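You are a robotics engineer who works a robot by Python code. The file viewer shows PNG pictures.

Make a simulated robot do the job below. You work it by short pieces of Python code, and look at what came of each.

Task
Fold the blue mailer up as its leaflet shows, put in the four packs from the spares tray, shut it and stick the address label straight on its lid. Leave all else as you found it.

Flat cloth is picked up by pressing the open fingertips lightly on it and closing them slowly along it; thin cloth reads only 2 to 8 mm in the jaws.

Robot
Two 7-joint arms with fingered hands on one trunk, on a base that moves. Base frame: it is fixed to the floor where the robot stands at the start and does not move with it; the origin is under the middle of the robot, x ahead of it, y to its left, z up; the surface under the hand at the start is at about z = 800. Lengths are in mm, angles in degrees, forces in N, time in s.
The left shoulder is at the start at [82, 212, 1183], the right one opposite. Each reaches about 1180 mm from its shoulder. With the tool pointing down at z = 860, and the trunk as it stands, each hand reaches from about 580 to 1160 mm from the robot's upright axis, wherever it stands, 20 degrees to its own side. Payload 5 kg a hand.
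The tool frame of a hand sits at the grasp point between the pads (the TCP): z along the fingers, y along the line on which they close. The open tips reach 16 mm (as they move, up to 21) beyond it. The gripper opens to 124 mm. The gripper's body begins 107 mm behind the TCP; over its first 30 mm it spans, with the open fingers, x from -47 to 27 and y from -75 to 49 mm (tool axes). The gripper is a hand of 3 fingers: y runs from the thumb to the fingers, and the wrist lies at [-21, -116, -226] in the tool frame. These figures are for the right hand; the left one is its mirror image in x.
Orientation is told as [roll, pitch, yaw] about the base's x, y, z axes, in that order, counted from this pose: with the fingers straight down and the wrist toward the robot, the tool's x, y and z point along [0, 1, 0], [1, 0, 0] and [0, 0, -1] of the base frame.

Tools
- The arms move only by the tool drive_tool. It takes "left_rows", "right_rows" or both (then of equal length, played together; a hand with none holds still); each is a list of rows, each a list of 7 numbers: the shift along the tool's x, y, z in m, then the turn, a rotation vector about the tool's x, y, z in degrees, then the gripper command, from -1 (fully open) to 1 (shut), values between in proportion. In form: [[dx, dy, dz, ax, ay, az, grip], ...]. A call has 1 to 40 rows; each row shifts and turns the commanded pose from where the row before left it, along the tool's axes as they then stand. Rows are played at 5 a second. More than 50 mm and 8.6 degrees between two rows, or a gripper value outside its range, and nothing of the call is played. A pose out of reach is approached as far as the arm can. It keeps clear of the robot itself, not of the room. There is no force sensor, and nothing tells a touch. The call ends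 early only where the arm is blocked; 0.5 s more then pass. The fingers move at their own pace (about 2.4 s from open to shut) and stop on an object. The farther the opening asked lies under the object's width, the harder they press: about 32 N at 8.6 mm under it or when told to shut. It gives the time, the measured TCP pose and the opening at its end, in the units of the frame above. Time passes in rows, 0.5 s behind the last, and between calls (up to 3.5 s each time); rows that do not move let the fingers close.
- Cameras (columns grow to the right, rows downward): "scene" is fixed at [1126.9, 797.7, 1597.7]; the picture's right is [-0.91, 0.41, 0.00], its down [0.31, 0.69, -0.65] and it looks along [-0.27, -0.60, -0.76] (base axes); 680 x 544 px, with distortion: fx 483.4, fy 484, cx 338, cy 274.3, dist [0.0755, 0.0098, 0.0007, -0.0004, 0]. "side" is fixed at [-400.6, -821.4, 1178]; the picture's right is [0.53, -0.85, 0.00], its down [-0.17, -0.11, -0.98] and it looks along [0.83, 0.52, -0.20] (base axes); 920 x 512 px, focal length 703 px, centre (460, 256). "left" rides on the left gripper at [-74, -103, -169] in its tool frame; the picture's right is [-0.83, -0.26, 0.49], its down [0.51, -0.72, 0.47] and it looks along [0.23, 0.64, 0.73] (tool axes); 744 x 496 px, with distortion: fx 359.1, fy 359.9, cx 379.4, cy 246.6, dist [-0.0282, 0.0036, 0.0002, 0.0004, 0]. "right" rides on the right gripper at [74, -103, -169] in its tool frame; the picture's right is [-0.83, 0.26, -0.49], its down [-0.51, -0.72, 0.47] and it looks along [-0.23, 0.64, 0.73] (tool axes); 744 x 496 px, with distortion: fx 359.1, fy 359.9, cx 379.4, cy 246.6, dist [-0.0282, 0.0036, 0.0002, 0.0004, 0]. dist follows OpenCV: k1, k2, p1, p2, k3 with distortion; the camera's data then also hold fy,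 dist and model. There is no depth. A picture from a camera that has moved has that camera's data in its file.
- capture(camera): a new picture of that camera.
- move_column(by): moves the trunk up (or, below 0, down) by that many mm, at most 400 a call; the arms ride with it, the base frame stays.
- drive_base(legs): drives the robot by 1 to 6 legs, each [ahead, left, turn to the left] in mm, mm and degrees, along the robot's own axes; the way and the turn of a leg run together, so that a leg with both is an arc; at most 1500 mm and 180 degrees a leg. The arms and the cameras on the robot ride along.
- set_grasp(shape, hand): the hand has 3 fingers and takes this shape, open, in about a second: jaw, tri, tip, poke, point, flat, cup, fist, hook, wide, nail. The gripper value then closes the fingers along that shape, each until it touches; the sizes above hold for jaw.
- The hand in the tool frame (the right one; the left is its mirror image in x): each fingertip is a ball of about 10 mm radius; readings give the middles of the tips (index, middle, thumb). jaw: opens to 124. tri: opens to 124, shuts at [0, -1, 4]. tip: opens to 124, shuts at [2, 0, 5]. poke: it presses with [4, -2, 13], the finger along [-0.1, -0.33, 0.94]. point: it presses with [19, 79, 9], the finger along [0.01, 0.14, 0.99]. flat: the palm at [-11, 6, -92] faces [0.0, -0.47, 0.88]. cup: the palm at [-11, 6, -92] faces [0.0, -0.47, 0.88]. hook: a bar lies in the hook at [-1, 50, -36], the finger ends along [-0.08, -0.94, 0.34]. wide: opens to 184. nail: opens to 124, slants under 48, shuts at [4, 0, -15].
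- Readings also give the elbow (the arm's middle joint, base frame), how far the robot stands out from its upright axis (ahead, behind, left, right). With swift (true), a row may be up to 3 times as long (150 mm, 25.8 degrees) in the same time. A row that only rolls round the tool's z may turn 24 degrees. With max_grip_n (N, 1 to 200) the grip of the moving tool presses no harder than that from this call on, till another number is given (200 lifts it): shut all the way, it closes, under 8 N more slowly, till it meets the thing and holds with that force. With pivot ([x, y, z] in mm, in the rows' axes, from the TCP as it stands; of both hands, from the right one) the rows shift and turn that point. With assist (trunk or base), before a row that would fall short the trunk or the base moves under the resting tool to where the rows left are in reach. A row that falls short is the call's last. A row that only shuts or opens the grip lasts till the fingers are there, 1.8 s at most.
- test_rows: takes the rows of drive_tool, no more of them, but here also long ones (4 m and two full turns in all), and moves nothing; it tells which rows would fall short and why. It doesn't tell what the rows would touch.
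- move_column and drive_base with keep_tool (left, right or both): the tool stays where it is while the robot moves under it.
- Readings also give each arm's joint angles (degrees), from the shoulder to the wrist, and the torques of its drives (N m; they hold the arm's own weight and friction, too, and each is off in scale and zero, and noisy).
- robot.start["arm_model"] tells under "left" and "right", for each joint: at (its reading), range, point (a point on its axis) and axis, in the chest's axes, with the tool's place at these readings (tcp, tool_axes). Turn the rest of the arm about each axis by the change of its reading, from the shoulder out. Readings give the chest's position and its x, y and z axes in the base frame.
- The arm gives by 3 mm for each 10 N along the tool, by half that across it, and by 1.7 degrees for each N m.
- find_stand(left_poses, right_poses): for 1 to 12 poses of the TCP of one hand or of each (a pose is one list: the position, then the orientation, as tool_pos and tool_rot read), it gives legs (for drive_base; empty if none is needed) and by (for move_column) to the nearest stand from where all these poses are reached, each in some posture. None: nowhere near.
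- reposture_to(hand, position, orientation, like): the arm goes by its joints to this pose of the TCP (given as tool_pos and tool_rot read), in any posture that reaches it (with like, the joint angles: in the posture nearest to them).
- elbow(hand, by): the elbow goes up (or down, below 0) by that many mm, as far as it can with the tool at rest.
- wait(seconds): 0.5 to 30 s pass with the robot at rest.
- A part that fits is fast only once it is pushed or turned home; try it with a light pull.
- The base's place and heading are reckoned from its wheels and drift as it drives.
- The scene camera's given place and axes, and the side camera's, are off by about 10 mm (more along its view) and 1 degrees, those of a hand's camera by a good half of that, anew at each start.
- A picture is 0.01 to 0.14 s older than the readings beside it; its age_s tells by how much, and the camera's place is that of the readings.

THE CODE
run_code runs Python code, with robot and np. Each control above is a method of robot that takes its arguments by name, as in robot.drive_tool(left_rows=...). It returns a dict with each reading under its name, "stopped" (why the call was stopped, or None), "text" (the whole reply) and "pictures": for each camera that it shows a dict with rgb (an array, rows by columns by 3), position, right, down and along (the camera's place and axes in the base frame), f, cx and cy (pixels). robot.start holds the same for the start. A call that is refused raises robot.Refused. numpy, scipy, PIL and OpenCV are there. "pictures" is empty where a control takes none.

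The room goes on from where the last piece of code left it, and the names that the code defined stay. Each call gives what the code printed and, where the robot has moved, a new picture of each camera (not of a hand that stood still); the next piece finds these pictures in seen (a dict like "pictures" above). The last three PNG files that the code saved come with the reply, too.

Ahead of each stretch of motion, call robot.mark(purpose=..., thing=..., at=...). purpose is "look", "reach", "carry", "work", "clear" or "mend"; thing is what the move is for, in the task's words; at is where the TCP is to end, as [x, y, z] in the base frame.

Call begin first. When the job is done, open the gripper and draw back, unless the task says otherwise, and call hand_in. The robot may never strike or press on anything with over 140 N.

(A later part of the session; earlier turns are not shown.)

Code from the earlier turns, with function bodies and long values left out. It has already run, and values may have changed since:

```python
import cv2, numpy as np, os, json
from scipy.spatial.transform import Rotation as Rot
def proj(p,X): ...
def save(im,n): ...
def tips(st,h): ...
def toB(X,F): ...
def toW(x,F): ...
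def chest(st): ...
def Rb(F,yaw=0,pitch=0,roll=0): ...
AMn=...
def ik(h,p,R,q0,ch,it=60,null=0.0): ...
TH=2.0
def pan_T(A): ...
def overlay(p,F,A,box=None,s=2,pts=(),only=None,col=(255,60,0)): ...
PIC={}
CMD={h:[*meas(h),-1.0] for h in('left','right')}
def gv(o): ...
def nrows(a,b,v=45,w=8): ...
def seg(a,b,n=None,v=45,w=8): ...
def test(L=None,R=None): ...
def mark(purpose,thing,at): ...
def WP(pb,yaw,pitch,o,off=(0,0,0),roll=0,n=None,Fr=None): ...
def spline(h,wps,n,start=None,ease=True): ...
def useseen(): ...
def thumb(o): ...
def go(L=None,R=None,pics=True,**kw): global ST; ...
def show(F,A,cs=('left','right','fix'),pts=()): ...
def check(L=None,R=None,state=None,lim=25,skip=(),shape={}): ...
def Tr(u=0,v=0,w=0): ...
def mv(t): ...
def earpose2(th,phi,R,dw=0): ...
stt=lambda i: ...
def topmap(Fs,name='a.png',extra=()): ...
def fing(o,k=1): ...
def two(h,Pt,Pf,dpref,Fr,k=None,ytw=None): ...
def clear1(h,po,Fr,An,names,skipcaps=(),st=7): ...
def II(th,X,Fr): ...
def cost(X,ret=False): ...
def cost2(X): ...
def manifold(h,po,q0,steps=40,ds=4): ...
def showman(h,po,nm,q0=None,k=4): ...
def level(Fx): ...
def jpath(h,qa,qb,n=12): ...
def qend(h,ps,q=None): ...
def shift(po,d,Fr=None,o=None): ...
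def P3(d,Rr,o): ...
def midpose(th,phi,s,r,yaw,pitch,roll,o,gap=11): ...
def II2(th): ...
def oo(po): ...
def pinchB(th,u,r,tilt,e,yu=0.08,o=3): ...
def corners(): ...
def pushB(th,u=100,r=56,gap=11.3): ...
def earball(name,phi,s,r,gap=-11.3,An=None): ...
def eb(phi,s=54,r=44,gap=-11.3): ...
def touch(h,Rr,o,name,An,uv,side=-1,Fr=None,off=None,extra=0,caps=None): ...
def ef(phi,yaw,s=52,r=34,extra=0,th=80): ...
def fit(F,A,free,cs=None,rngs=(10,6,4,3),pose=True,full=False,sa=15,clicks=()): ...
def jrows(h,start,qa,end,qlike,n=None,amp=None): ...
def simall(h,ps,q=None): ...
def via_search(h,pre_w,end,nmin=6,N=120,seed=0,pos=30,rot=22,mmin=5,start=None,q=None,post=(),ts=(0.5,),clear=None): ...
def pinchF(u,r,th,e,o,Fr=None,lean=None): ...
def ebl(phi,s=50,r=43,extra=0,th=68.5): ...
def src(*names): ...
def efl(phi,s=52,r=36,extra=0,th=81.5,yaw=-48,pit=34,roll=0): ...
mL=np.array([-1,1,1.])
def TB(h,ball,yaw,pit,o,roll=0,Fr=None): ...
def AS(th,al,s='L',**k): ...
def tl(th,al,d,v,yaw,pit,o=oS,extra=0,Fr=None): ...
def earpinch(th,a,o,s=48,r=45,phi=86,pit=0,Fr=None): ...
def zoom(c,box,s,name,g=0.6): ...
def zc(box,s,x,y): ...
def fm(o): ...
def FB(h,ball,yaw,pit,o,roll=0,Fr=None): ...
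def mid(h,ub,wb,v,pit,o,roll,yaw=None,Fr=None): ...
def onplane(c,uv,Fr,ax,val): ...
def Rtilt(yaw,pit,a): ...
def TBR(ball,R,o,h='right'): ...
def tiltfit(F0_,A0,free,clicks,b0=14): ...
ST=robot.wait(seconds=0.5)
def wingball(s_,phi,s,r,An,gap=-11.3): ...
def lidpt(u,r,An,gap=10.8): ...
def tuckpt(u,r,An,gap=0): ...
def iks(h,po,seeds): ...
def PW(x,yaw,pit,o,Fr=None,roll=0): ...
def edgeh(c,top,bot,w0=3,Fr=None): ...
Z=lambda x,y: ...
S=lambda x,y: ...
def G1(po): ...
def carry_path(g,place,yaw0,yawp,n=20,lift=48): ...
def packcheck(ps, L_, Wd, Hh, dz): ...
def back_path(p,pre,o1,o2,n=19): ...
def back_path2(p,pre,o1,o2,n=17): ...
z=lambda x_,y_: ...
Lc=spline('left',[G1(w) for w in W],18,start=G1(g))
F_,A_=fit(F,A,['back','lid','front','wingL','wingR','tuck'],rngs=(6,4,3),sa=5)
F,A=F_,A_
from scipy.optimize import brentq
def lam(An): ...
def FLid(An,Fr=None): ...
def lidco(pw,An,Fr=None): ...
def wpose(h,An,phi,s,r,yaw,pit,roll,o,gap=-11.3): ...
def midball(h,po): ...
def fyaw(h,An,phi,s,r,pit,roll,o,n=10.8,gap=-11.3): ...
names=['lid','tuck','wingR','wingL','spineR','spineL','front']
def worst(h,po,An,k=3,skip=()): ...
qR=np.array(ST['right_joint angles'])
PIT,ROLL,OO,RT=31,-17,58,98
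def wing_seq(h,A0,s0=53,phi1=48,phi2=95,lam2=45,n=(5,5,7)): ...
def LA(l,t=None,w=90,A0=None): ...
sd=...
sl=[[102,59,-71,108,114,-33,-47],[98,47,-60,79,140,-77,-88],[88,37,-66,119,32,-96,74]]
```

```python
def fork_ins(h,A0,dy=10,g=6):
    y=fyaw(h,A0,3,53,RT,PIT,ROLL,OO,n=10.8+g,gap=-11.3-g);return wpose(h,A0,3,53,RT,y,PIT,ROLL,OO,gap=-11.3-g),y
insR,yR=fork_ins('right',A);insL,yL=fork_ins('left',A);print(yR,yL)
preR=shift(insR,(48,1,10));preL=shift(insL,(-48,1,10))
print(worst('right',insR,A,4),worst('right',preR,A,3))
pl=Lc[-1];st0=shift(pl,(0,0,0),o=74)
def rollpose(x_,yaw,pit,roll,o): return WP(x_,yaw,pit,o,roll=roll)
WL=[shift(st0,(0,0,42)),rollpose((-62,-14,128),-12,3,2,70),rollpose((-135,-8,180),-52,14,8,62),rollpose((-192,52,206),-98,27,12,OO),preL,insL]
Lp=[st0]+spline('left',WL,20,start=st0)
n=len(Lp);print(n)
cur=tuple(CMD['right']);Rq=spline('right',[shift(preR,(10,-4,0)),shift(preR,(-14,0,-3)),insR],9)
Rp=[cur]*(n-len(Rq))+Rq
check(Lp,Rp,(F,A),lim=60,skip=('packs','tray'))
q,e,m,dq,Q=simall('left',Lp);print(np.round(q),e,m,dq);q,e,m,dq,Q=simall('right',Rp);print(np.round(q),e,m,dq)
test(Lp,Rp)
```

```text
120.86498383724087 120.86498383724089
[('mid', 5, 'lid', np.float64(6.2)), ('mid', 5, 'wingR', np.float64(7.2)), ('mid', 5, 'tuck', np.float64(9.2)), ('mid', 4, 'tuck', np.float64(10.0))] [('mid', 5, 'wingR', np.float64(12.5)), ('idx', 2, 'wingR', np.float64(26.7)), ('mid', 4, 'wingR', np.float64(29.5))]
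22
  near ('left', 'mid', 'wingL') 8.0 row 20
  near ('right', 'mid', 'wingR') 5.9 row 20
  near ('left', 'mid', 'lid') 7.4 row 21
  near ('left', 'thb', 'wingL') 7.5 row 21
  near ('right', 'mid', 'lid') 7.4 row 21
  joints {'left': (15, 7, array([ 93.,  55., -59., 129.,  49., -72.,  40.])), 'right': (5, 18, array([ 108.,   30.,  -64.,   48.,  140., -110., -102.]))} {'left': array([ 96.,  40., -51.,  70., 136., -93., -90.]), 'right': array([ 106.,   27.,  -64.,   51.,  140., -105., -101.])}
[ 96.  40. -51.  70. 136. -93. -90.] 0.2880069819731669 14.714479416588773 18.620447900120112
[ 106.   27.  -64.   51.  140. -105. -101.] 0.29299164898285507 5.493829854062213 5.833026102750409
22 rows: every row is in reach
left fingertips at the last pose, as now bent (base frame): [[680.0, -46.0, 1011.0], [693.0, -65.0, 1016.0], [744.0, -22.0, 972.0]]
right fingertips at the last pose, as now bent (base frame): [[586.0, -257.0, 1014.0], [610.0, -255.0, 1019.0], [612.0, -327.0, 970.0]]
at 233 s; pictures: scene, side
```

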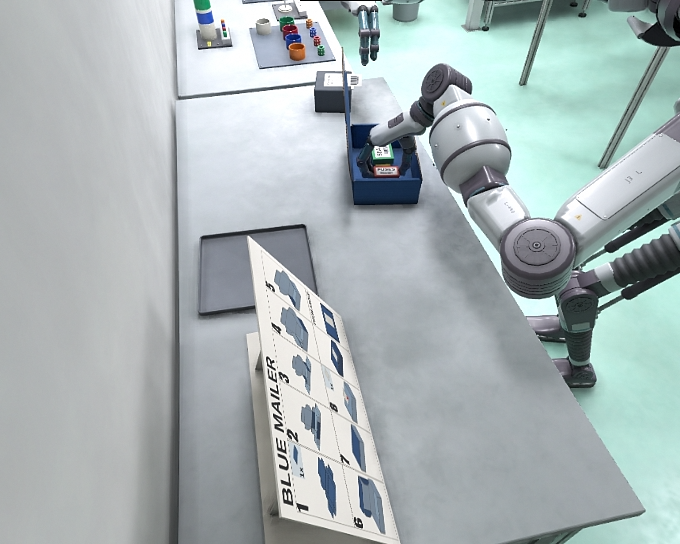

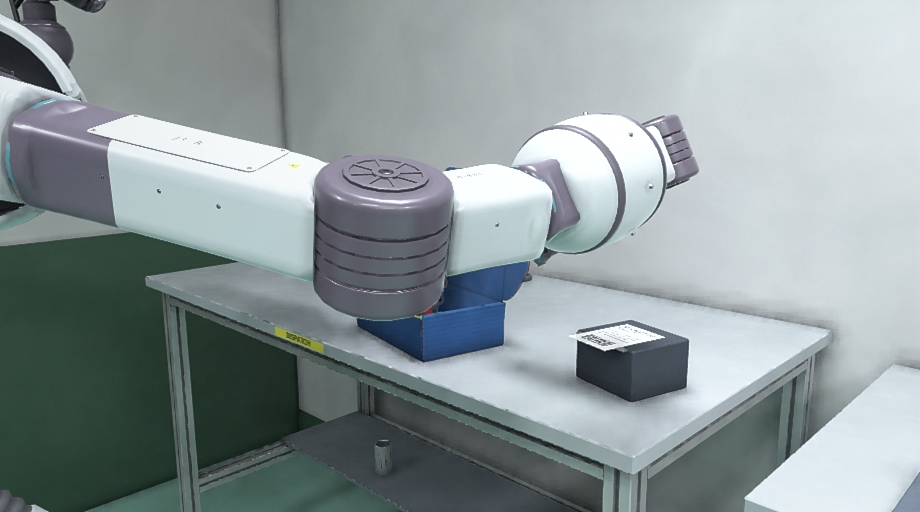

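```python
preR=shift(insR,(33,0,7));preL=shift(insL,(-33,2,7))
WL=[shift(st0,(0,0,42)),rollpose((-62,-14,128),-12,3,2,70),rollpose((-135,-8,180),-52,14,8,62),rollpose((-190,52,204),-98,27,12,OO),preL]
Lp=[st0,st0]+spline('left',WL,19,start=st0)
n=len(Lp);Rq=spline('right',[shift(preR,(16,-10,0)),preR],7)
Rp=[cur]*(n-len(Rq))+Rq
check(Lp,Rp,(F,A),lim=60,skip=('packs','tray'))
mark('reach','the two wings of the mailer lid',preL[0])
go(Lp,Rp,max_grip_n=40)
for h in('left','right'): print(h,np.round(lidco(tips(ST,h),A),1).tolist())
```

```text
joints {'left': (15, 8, array([ 93.,  55., -59., 129.,  49., -72.,  40.])), 'right': (7, 21, array([ 107.,   28.,  -64.,   48.,  140., -108., -102.]))} {'left': array([ 96.,  42., -51.,  69., 136., -95., -91.]), 'right': array([ 107.,   28.,  -64.,   48.,  140., -108., -102.])}
t 239.4
left B [-172.3   88.4  200.5] err [ 1.7 -2.7 -1.5] rot [ 0.1  0.1 -0.4] open 58.0 q [95.4, 41.1, -49.0, 68.7, 135.2, -96.2, -90.7] elbow [-516. -211.  240.]
   tips [[-148.2, 61.3, 215.6], [-136.6, 79.5, 220.4], [-195.9, 108.1, 175.9]] tool [[-7.7, 38.2, 5.0], [14.4, 38.9, 5.3], [-0.3, -39.2, 3.9]] tq [41.61, 3.86, 12.99, 1.98, 2.39, 0.56, -0.8]
right B [173.3  89.4 201.2] err [-0.7  0.3 -0.8] rot [-0.1  0.1 -0. ] open 57.8 q [107.2, 28.0, -63.2, 47.7, 139.9, -108.3, -102.3] elbow [ 398. -243.  291.]
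   tips [[148.9, 60.4, 215.6], [137.2, 81.0, 221.3], [198.0, 109.9, 177.3]] tool [[9.5, 38.9, 6.2], [-14.8, 39.1, 5.5], [-0.3, -39.9, 2.5]] tq [46.95, 3.54, 12.98, 6.68, 1.67, 0.01, 0.4]
left [[-148.2, 139.3, 37.5], [-136.6, 145.9, 19.9], [-195.9, 104.5, -13.1]]
right [[148.9, 139.2, 38.3], [137.2, 146.9, 18.4], [198.0, 106.0, -14.7]]
at 239 s; pictures: scene, right, left, side
```

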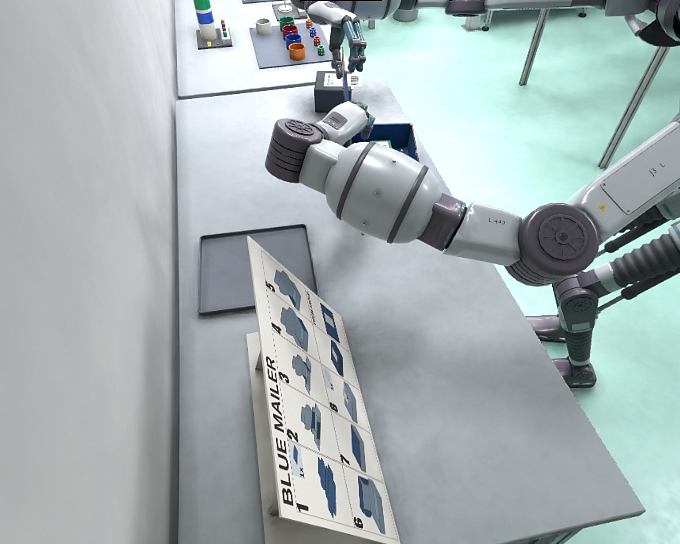

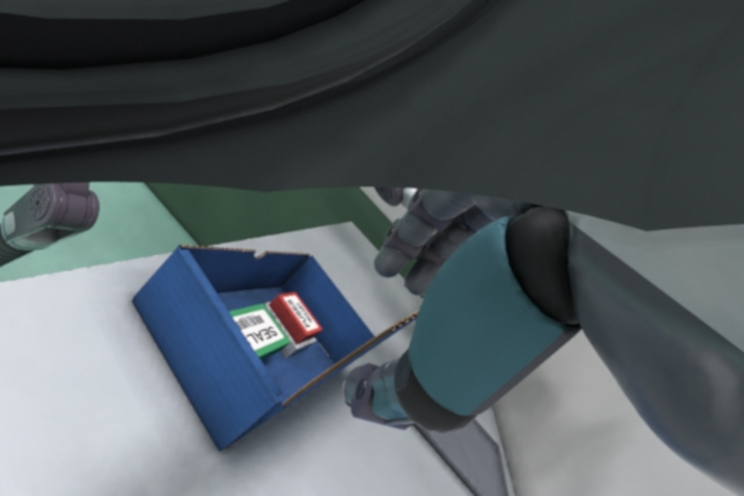

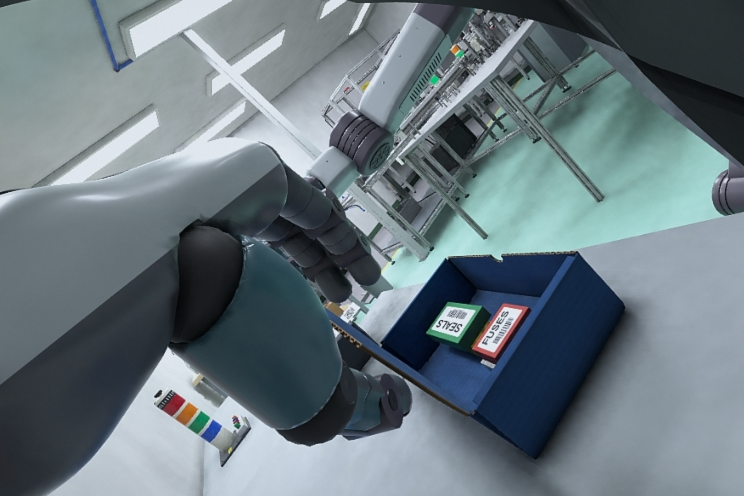

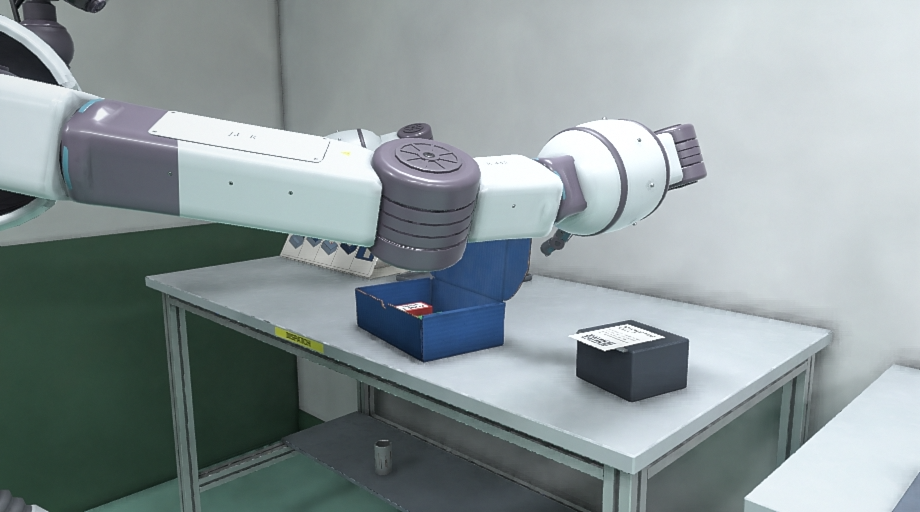

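```python
useseen()
F_,A_=fit(F,A,['back','lid','front','wingL','wingR','tuck'],rngs=(6,4,3),sa=5)
a=overlay(PIC['left'],F_,A_,(300,230,640,470),4,());b=overlay(PIC['right'],F_,A_,(120,220,460,460),4,())
save(a,'a.png');save(b,'b.png')
for h in('left','right'): print(h,np.round(lidco(tips(ST,h),A_,F_),1).tolist())
```

```text
fit shift [ 0.1 -0.   0.1] {'back': (85.0, 8), 'lid': (-0.7, 11), 'front': (87.0, 94), 'wingL': (8.4, 3), 'wingR': (4.2, 17), 'tuck': (3.6, 8)} n [91, 200, 64, 98] mad 0.25
left [[-148.2, 139.3, 37.9], [-136.5, 145.9, 20.3], [-195.8, 104.5, -12.7]]
right [[148.9, 139.1, 39.2], [137.3, 146.9, 19.3], [198.1, 106.0, -13.7]]
at 239 s; pictures: a.png, b.png
```

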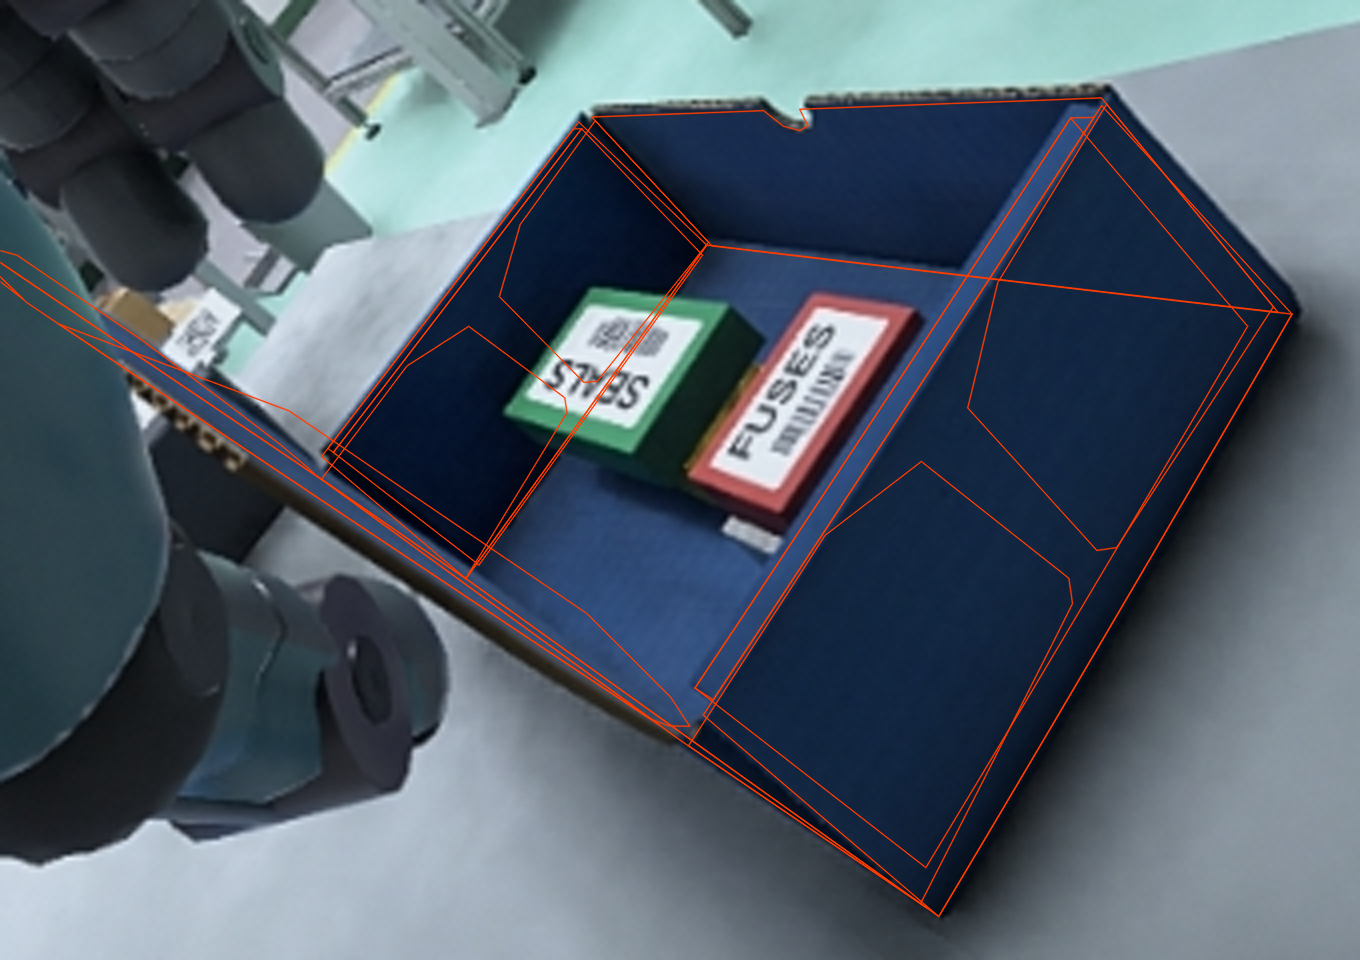

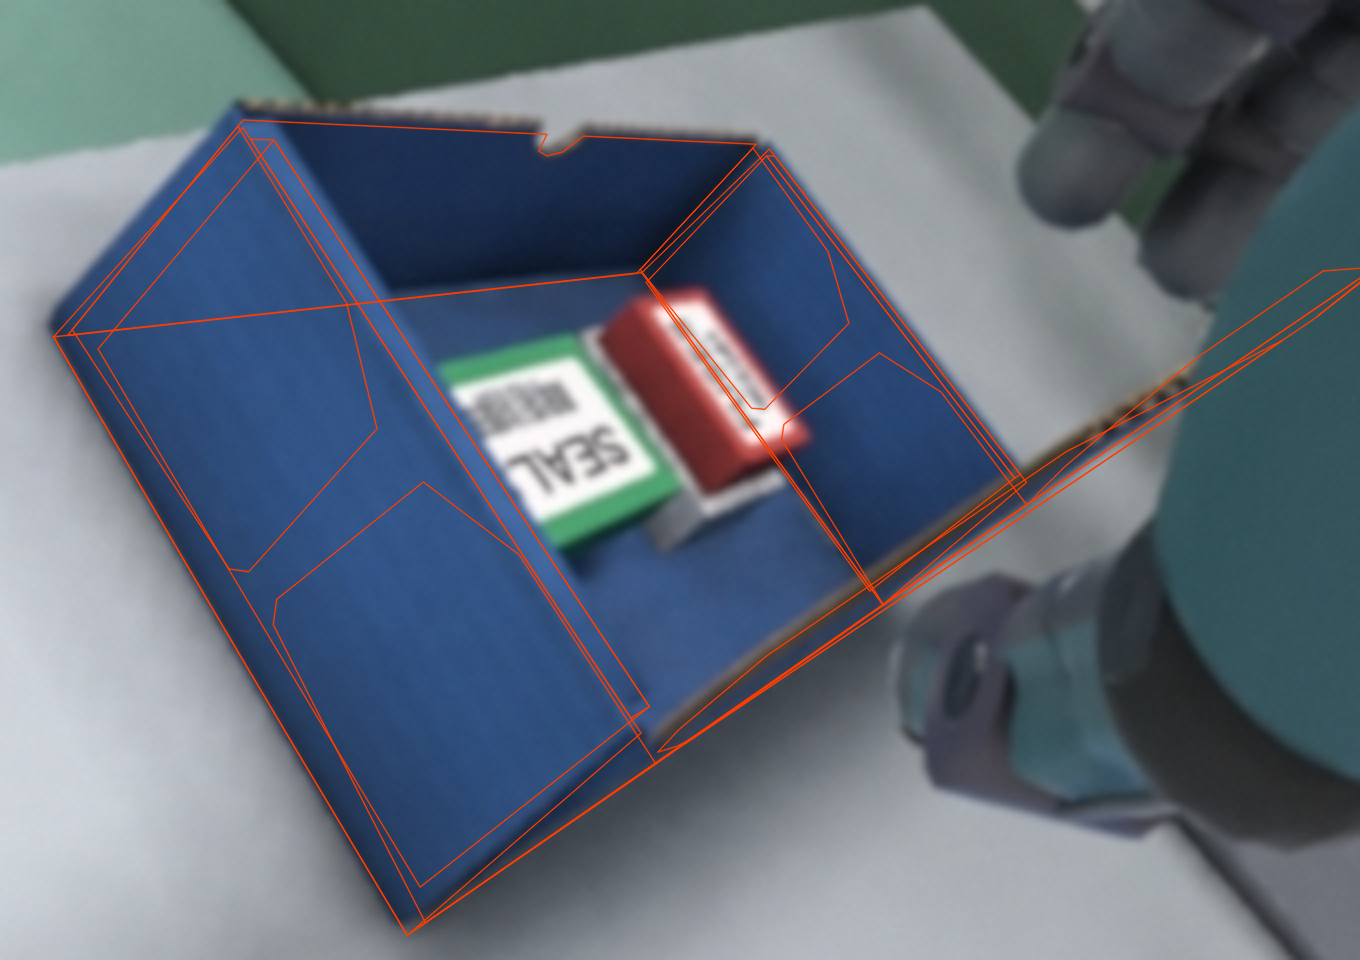

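```python
FLd=F@pan_T(A)['lid']
bl=(300,230,640,470);br=(120,220,460,460)
for p in((132,378),(236,458)): print('L edge',onplane('left',zc(bl,4,*p),FLd,0,-175.5)-[0,151.5,TH/2])
for p in((1185,383),(1100,428)): print('R edge',onplane('right',zc(br,4,*p),FLd,0,175.5)-[0,151.5,TH/2])
print('L root',onplane('left',zc(bl,4,672,738),FLd,0,-117)-[0,151.5,TH/2],'R root',onplane('right',zc(br,4,658,735),FLd,0,117)-[0,151.5,TH/2])
for h,b in(('left',bl),('right',br)):
    uv=proj(PIC[h],tips(ST,h));print(h,np.round((uv-np.array(b[:2])+.5)*4).tolist(),'cam',lidco(np.array(PIC[h]['position']),A))
```

```text
L edge [-175.5  146.1    0.8]
L edge [-175.5  127.4   -0.4]
R edge [175.5 144.4   2.3]
R edge [175.5 130.7   3.7]
L root [-117.    -0.1   -1. ] R root [117.   -0.3   3.5]
left [[268.0, 180.0], [158.0, 243.0], [363.0, 673.0]] cam [-371.2  193.4    6.8]
right [[1065.0, 189.0], [1189.0, 260.0], [981.0, 689.0]] cam [370.6 193.5   1.6]
at 239 s; pictures: none, as the robot has not moved
```

```python
BI={'left':np.array([-1.5,3.9,1.5]),'right':np.array([0.6,-3.2,0.8])}
WS={h:wing_seq(h,A,n=(6,5,7)) for h in BI}
sq={}
for h,ins in(('left',insL),('right',insR)):
    i_=shift(ins,BI[h]+([0,1.5,0] if h=='left' else [0,0,0]));c=tuple(CMD[h]);sg=1 if h=='right' else -1
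    sq[h]=[shift(i_,(sg*22,0,4)),shift(i_,(sg*5,0,1))]+seg(shift(i_,(sg*5,0,1)),shift(WS[h][0][0],BI[h]),2)+[shift(p,BI[h]) for p in WS[h][0][1:7]]
    print(h,[nrows(a,b,49,8.5) for a,b in zip([c]+sq[h],sq[h])])
mark('work','fold in the wings of the mailer lid',sq['right'][-1][0])
go(sq['left'],sq['right'])
for h in('left','right'): print(h,np.round(lidco(tips(ST,h),A),1).tolist())
```

```text
left [1, 1, 1, 1, 1, 1, 1, 1, 1, 1]
right [1, 1, 1, 1, 1, 1, 1, 1, 1, 1]
t 241.8
left B [-121.8   68.6  196.8] err [ 0.4 -3.1 -1.8] rot [ 0.1 -0.1 -0.4] open 58.1 q [89.1, 58.0, -53.4, 105.3, 111.6, -42.9, -50.4] elbow [-625. -303.  251.]
   tips [[-84.7, 66.0, 209.6], [-89.6, 88.6, 214.7], [-154.6, 66.0, 174.2]] tool [[-7.7, 38.2, 5.0], [16.0, 38.4, 4.7], [-0.1, -39.8, 3.8]] tq [30.32, 4.8, 15.58, 0.78, 1.72, 1.77, -0.71]
right B [122.4  63.7 198. ] err [ 1.1 -0.9  0.1] rot [-0.1  0.1 -0. ] open 57.2 q [100.1, 50.0, -65.1, 93.8, 126.8, -50.1, -67.1] elbow [ 537. -374.  278.]
   tips [[83.8, 60.1, 209.8], [90.3, 83.7, 215.3], [155.9, 60.4, 174.1]] tool [[9.5, 38.9, 6.2], [-15.6, 38.2, 5.1], [0.6, -41.0, 4.5]] tq [36.69, 4.76, 18.37, 4.93, 1.55, 1.27, 0.5]
left [[-84.7, 133.8, 32.2], [-89.6, 141.1, 10.2], [-154.6, 98.6, 28.7]]
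right [[83.8, 133.4, 38.1], [90.3, 141.2, 15.1], [155.9, 97.9, 34.2]]
at 242 s; pictures: scene, right, left, side
```

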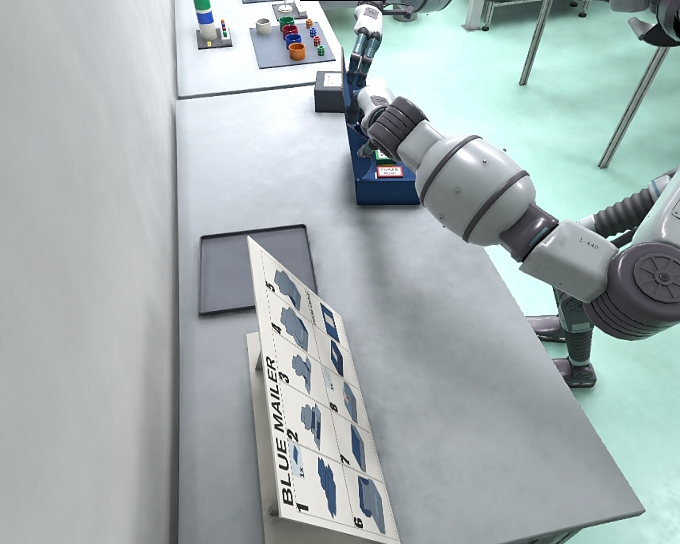

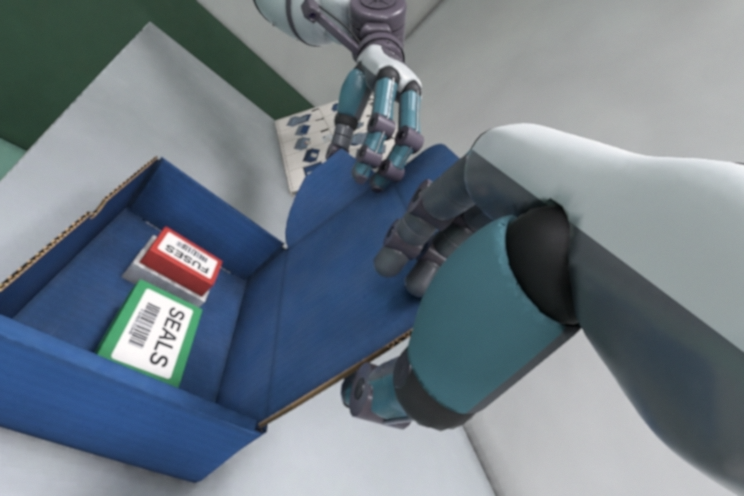

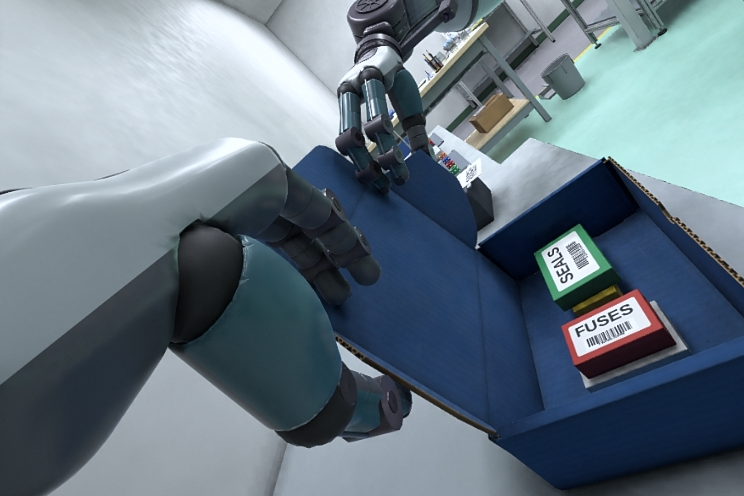

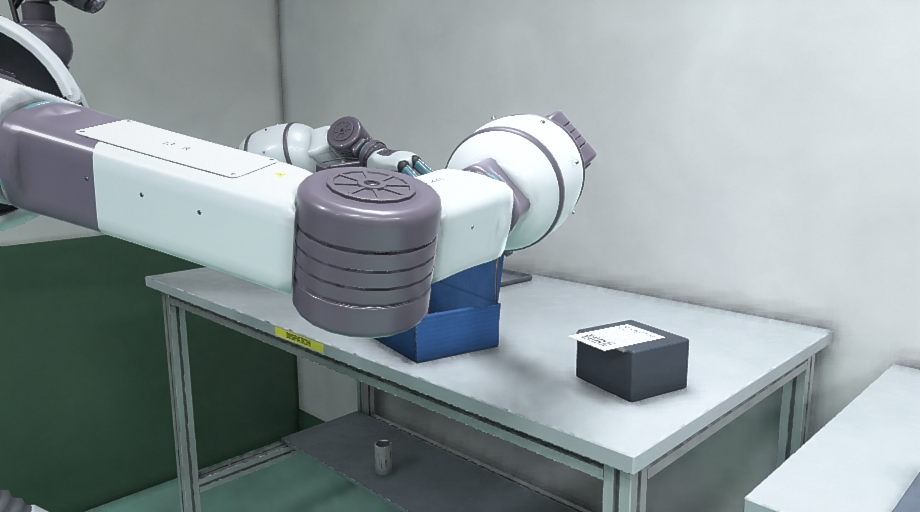

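```python
useseen();FW0,AW0=F.copy(),dict(A)
F0_=F@Tr(0,-8,0) if callable(Tr) and Tr.__code__.co_argcount==3 else F@Tr([0,-8,0])
F_,A_=fit(F0_,dict(A,wingL=42,wingR=44,lid=-4),['back','lid','front','wingL','wingR','tuck'],rngs=(14,10,6,4,3),sa=8,full=True)
show(F_,A_)
print(toB(F_[:3,3],F))
for h in('left','right'): print(h,np.round(lidco(tips(ST,h),A_,F_),1).tolist())
```

```text
fit shift [-2.4  0.2 -0.3  0.2  0.5 -0.9] {'back': (85.7, 46), 'lid': (-4.0, 34), 'front': (85.6, 58), 'wingL': (48.5, 19), 'wingR': (46.9, 14), 'tuck': (3.9, 27)} n [105, 115, 46, 111] mad 0.34
[-2.4 -7.8 -0.3]
left [[-85.4, 132.5, 30.9], [-90.7, 140.7, 9.3], [-155.0, 96.6, 26.8]]
right [[83.2, 133.8, 34.4], [89.3, 142.7, 11.7], [155.6, 99.4, 28.1]]
at 242 s; pictures: a.png, b.png, c.png
```

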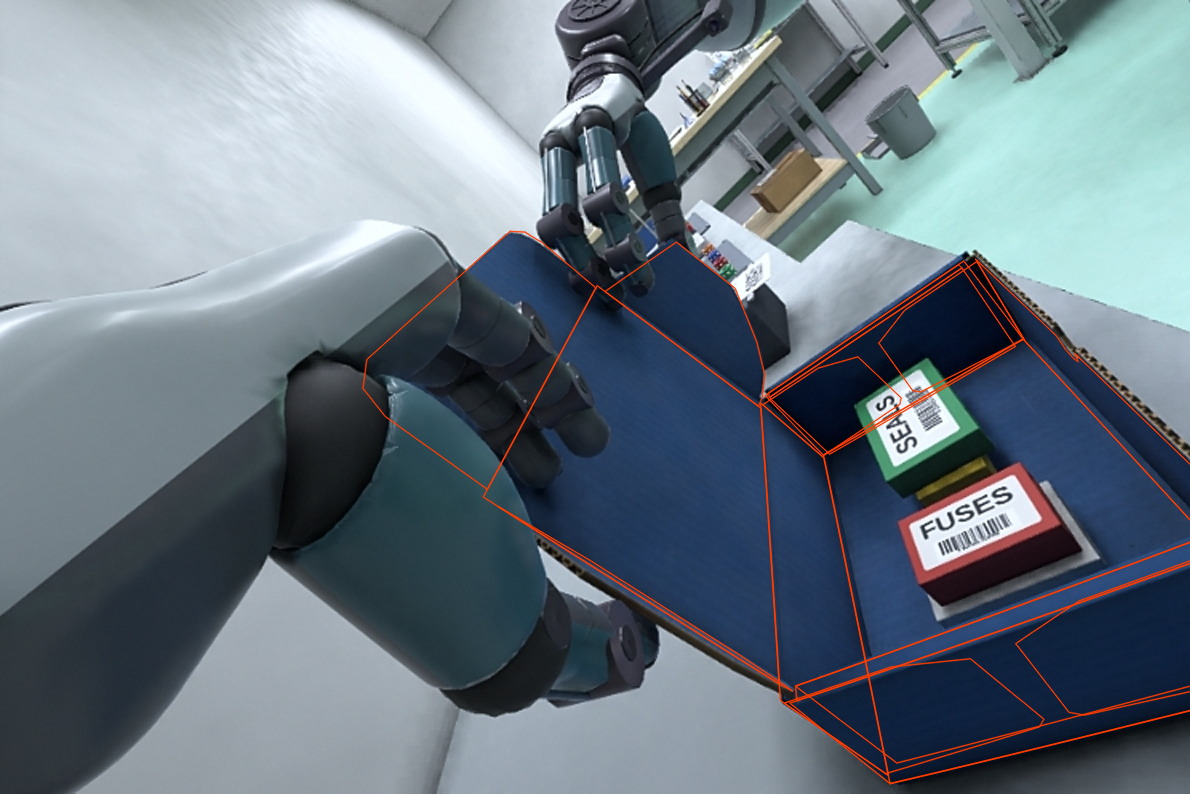

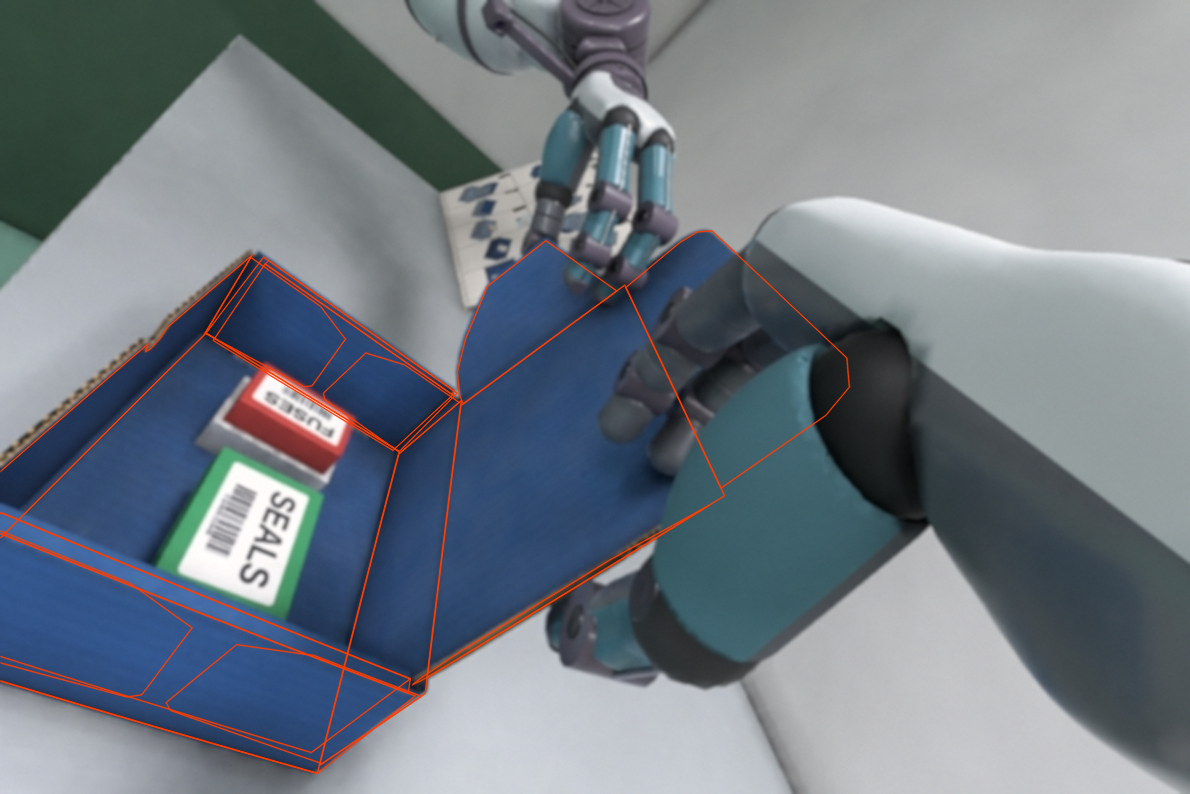

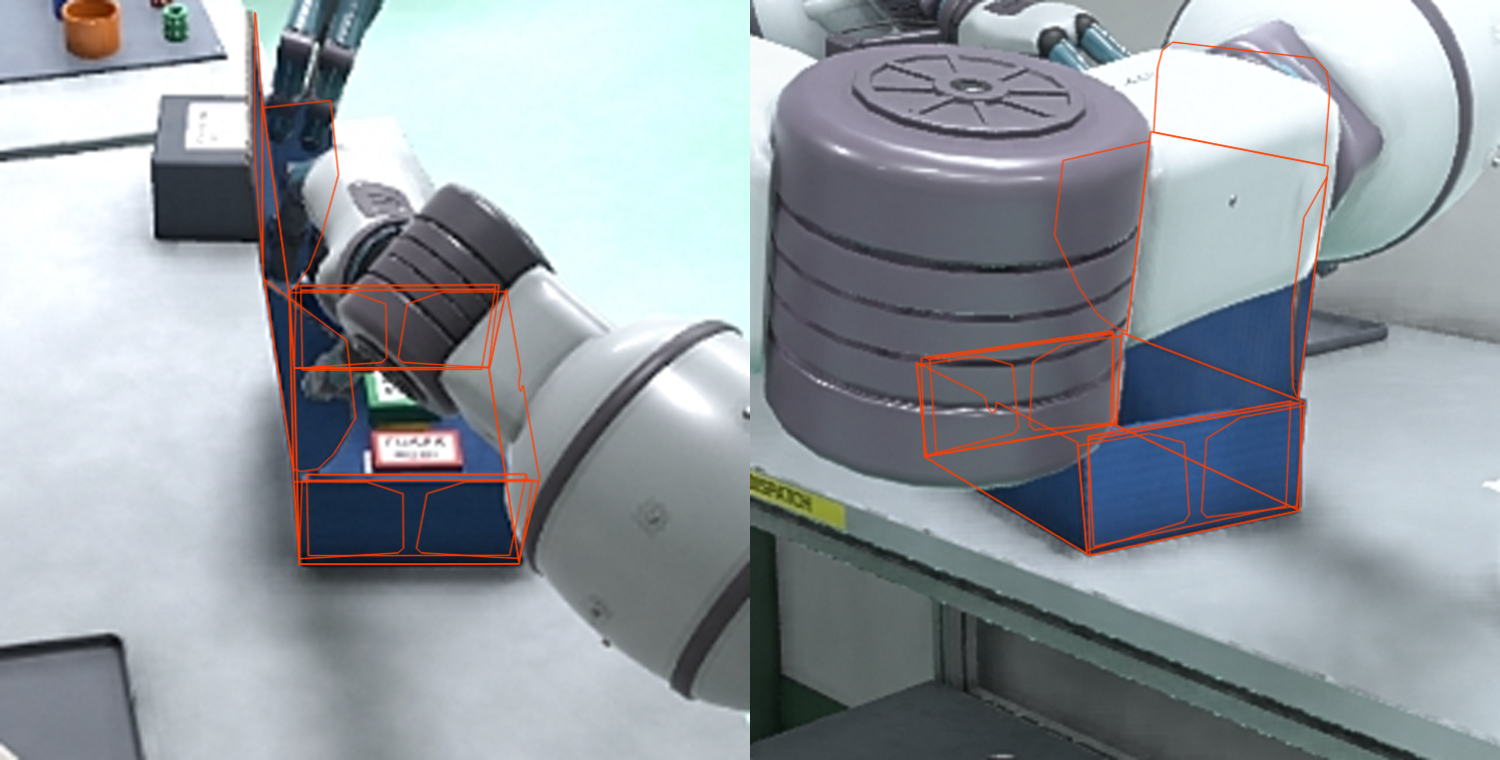

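```python
F,A=level(F_),A_
sq={}
for h,s_ in(('left','L'),('right','R')):
    c=tuple(CMD[h]);b0=wingball(s_,48,49.7,98,A,-14)
    sq[h]=[]
    for t in np.linspace(0,1,7)[1:]:
        t=0.7*t+0.3*(3*t*t-2*t**3);phi=48+46*t
        sq[h].append(shift(c,wingball(s_,phi,49.7-7.2*t,97.5,A,-14+2.7*t)-b0))
mark('work','fold in the wings of the mailer lid',sq['right'][-1][0])
go(sq['left'],sq['right'])
for h in('left','right'): print(h,np.round(lidco(tips(ST,h),A),1).tolist())
```

```text
t 243.5
left B [-85.2  57.4 197.7] err [ 0.4 -4.7 -2.6] rot [ 0.1  0.  -0.5] open 58.2 q [90.7, 56.8, -56.2, 108.5, 106.6, -40.2, -44.3] elbow [-608. -298.  257.]
   tips [[-48.1, 55.3, 210.4], [-52.4, 78.3, 214.9], [-118.7, 54.3, 175.1]] tool [[-7.7, 38.2, 5.0], [16.2, 38.9, 5.7], [0.0, -40.4, 3.5]] tq [32.19, 4.42, 16.54, 0.05, 1.67, 2.3, -0.76]
right B [ 87.4  59.6 199.6] err [ 0.2  0.9 -0. ] rot [-0.1  0.2 -0.2] open 56.5 q [101.0, 49.4, -67.3, 97.8, 124.4, -46.0, -63.1] elbow [ 541. -352.  279.]
   tips [[48.9, 55.6, 211.4], [54.4, 80.1, 217.6], [120.0, 58.1, 175.4]] tool [[9.5, 38.9, 6.2], [-16.4, 39.2, 5.1], [-0.5, -40.2, 5.5]] tq [37.07, 4.43, 19.13, 5.46, 1.64, 1.41, 0.42]
left [[-48.1, 131.5, 48.7], [-52.4, 139.3, 26.5], [-118.7, 96.4, 44.6]]
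right [[48.9, 132.5, 48.5], [54.4, 142.2, 25.1], [120.0, 97.2, 40.8]]
at 243 s; pictures: scene, right, left, side
```

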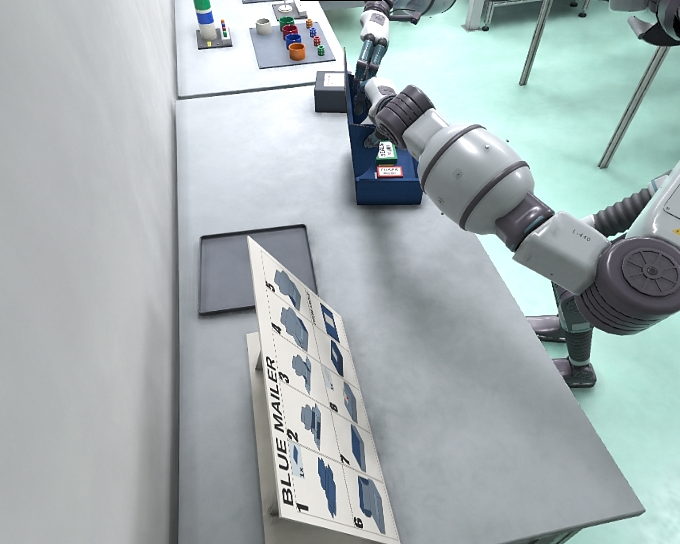

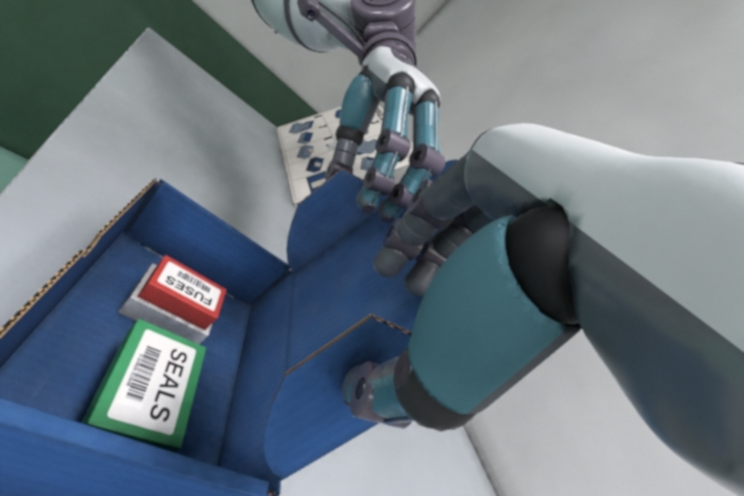

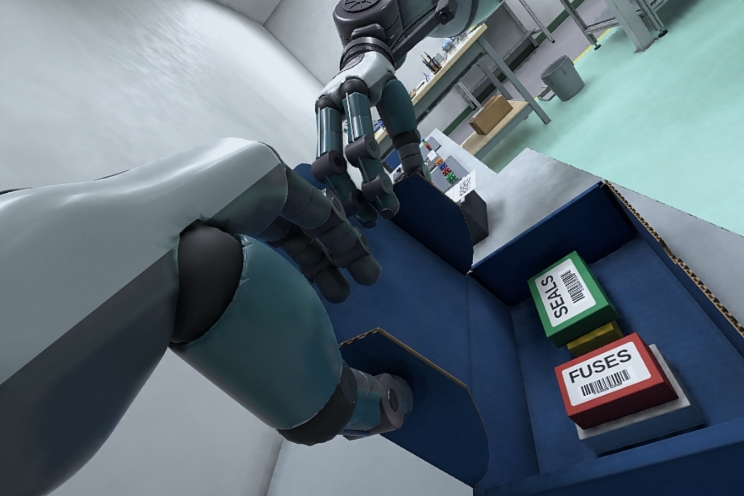

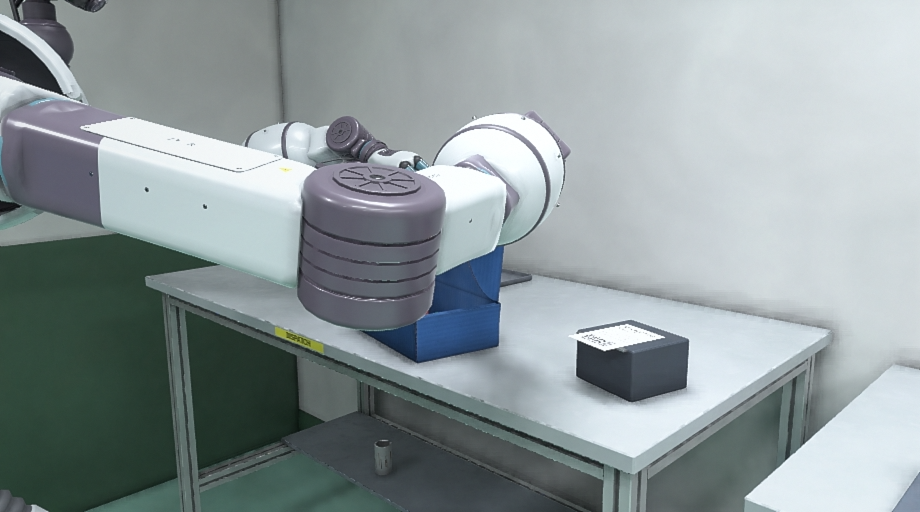

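```python
useseen()
F_,A_=fit(F,dict(A,wingL=94,wingR=94,lid=-2),['back','lid','front','wingL','wingR','tuck'],rngs=(14,10,6,4,3),sa=8,full=False)
show(F_,A_)
print(toB(F_[:3,3],F))
for h in('left','right'): print(h,np.round(lidco(tips(ST,h),A_,F_),1).tolist())
```

```text
fit shift [ 0.9 -1.1  0.4] {'back': (84.1, 37), 'lid': (-0.6, 73), 'front': (88.5, 53), 'wingL': (96.8, 32), 'wingR': (93.5, 27), 'tuck': (4.7, 21)} n [164, 130, 61, 82] mad 0.4
[ 0.9 -1.1  0. ]
left [[-48.5, 133.1, 45.1], [-52.7, 140.2, 22.7], [-119.2, 97.9, 41.5]]
right [[48.4, 134.0, 45.7], [54.2, 142.9, 22.0], [119.5, 98.4, 39.6]]
at 243 s; pictures: a.png, b.png, c.png
```

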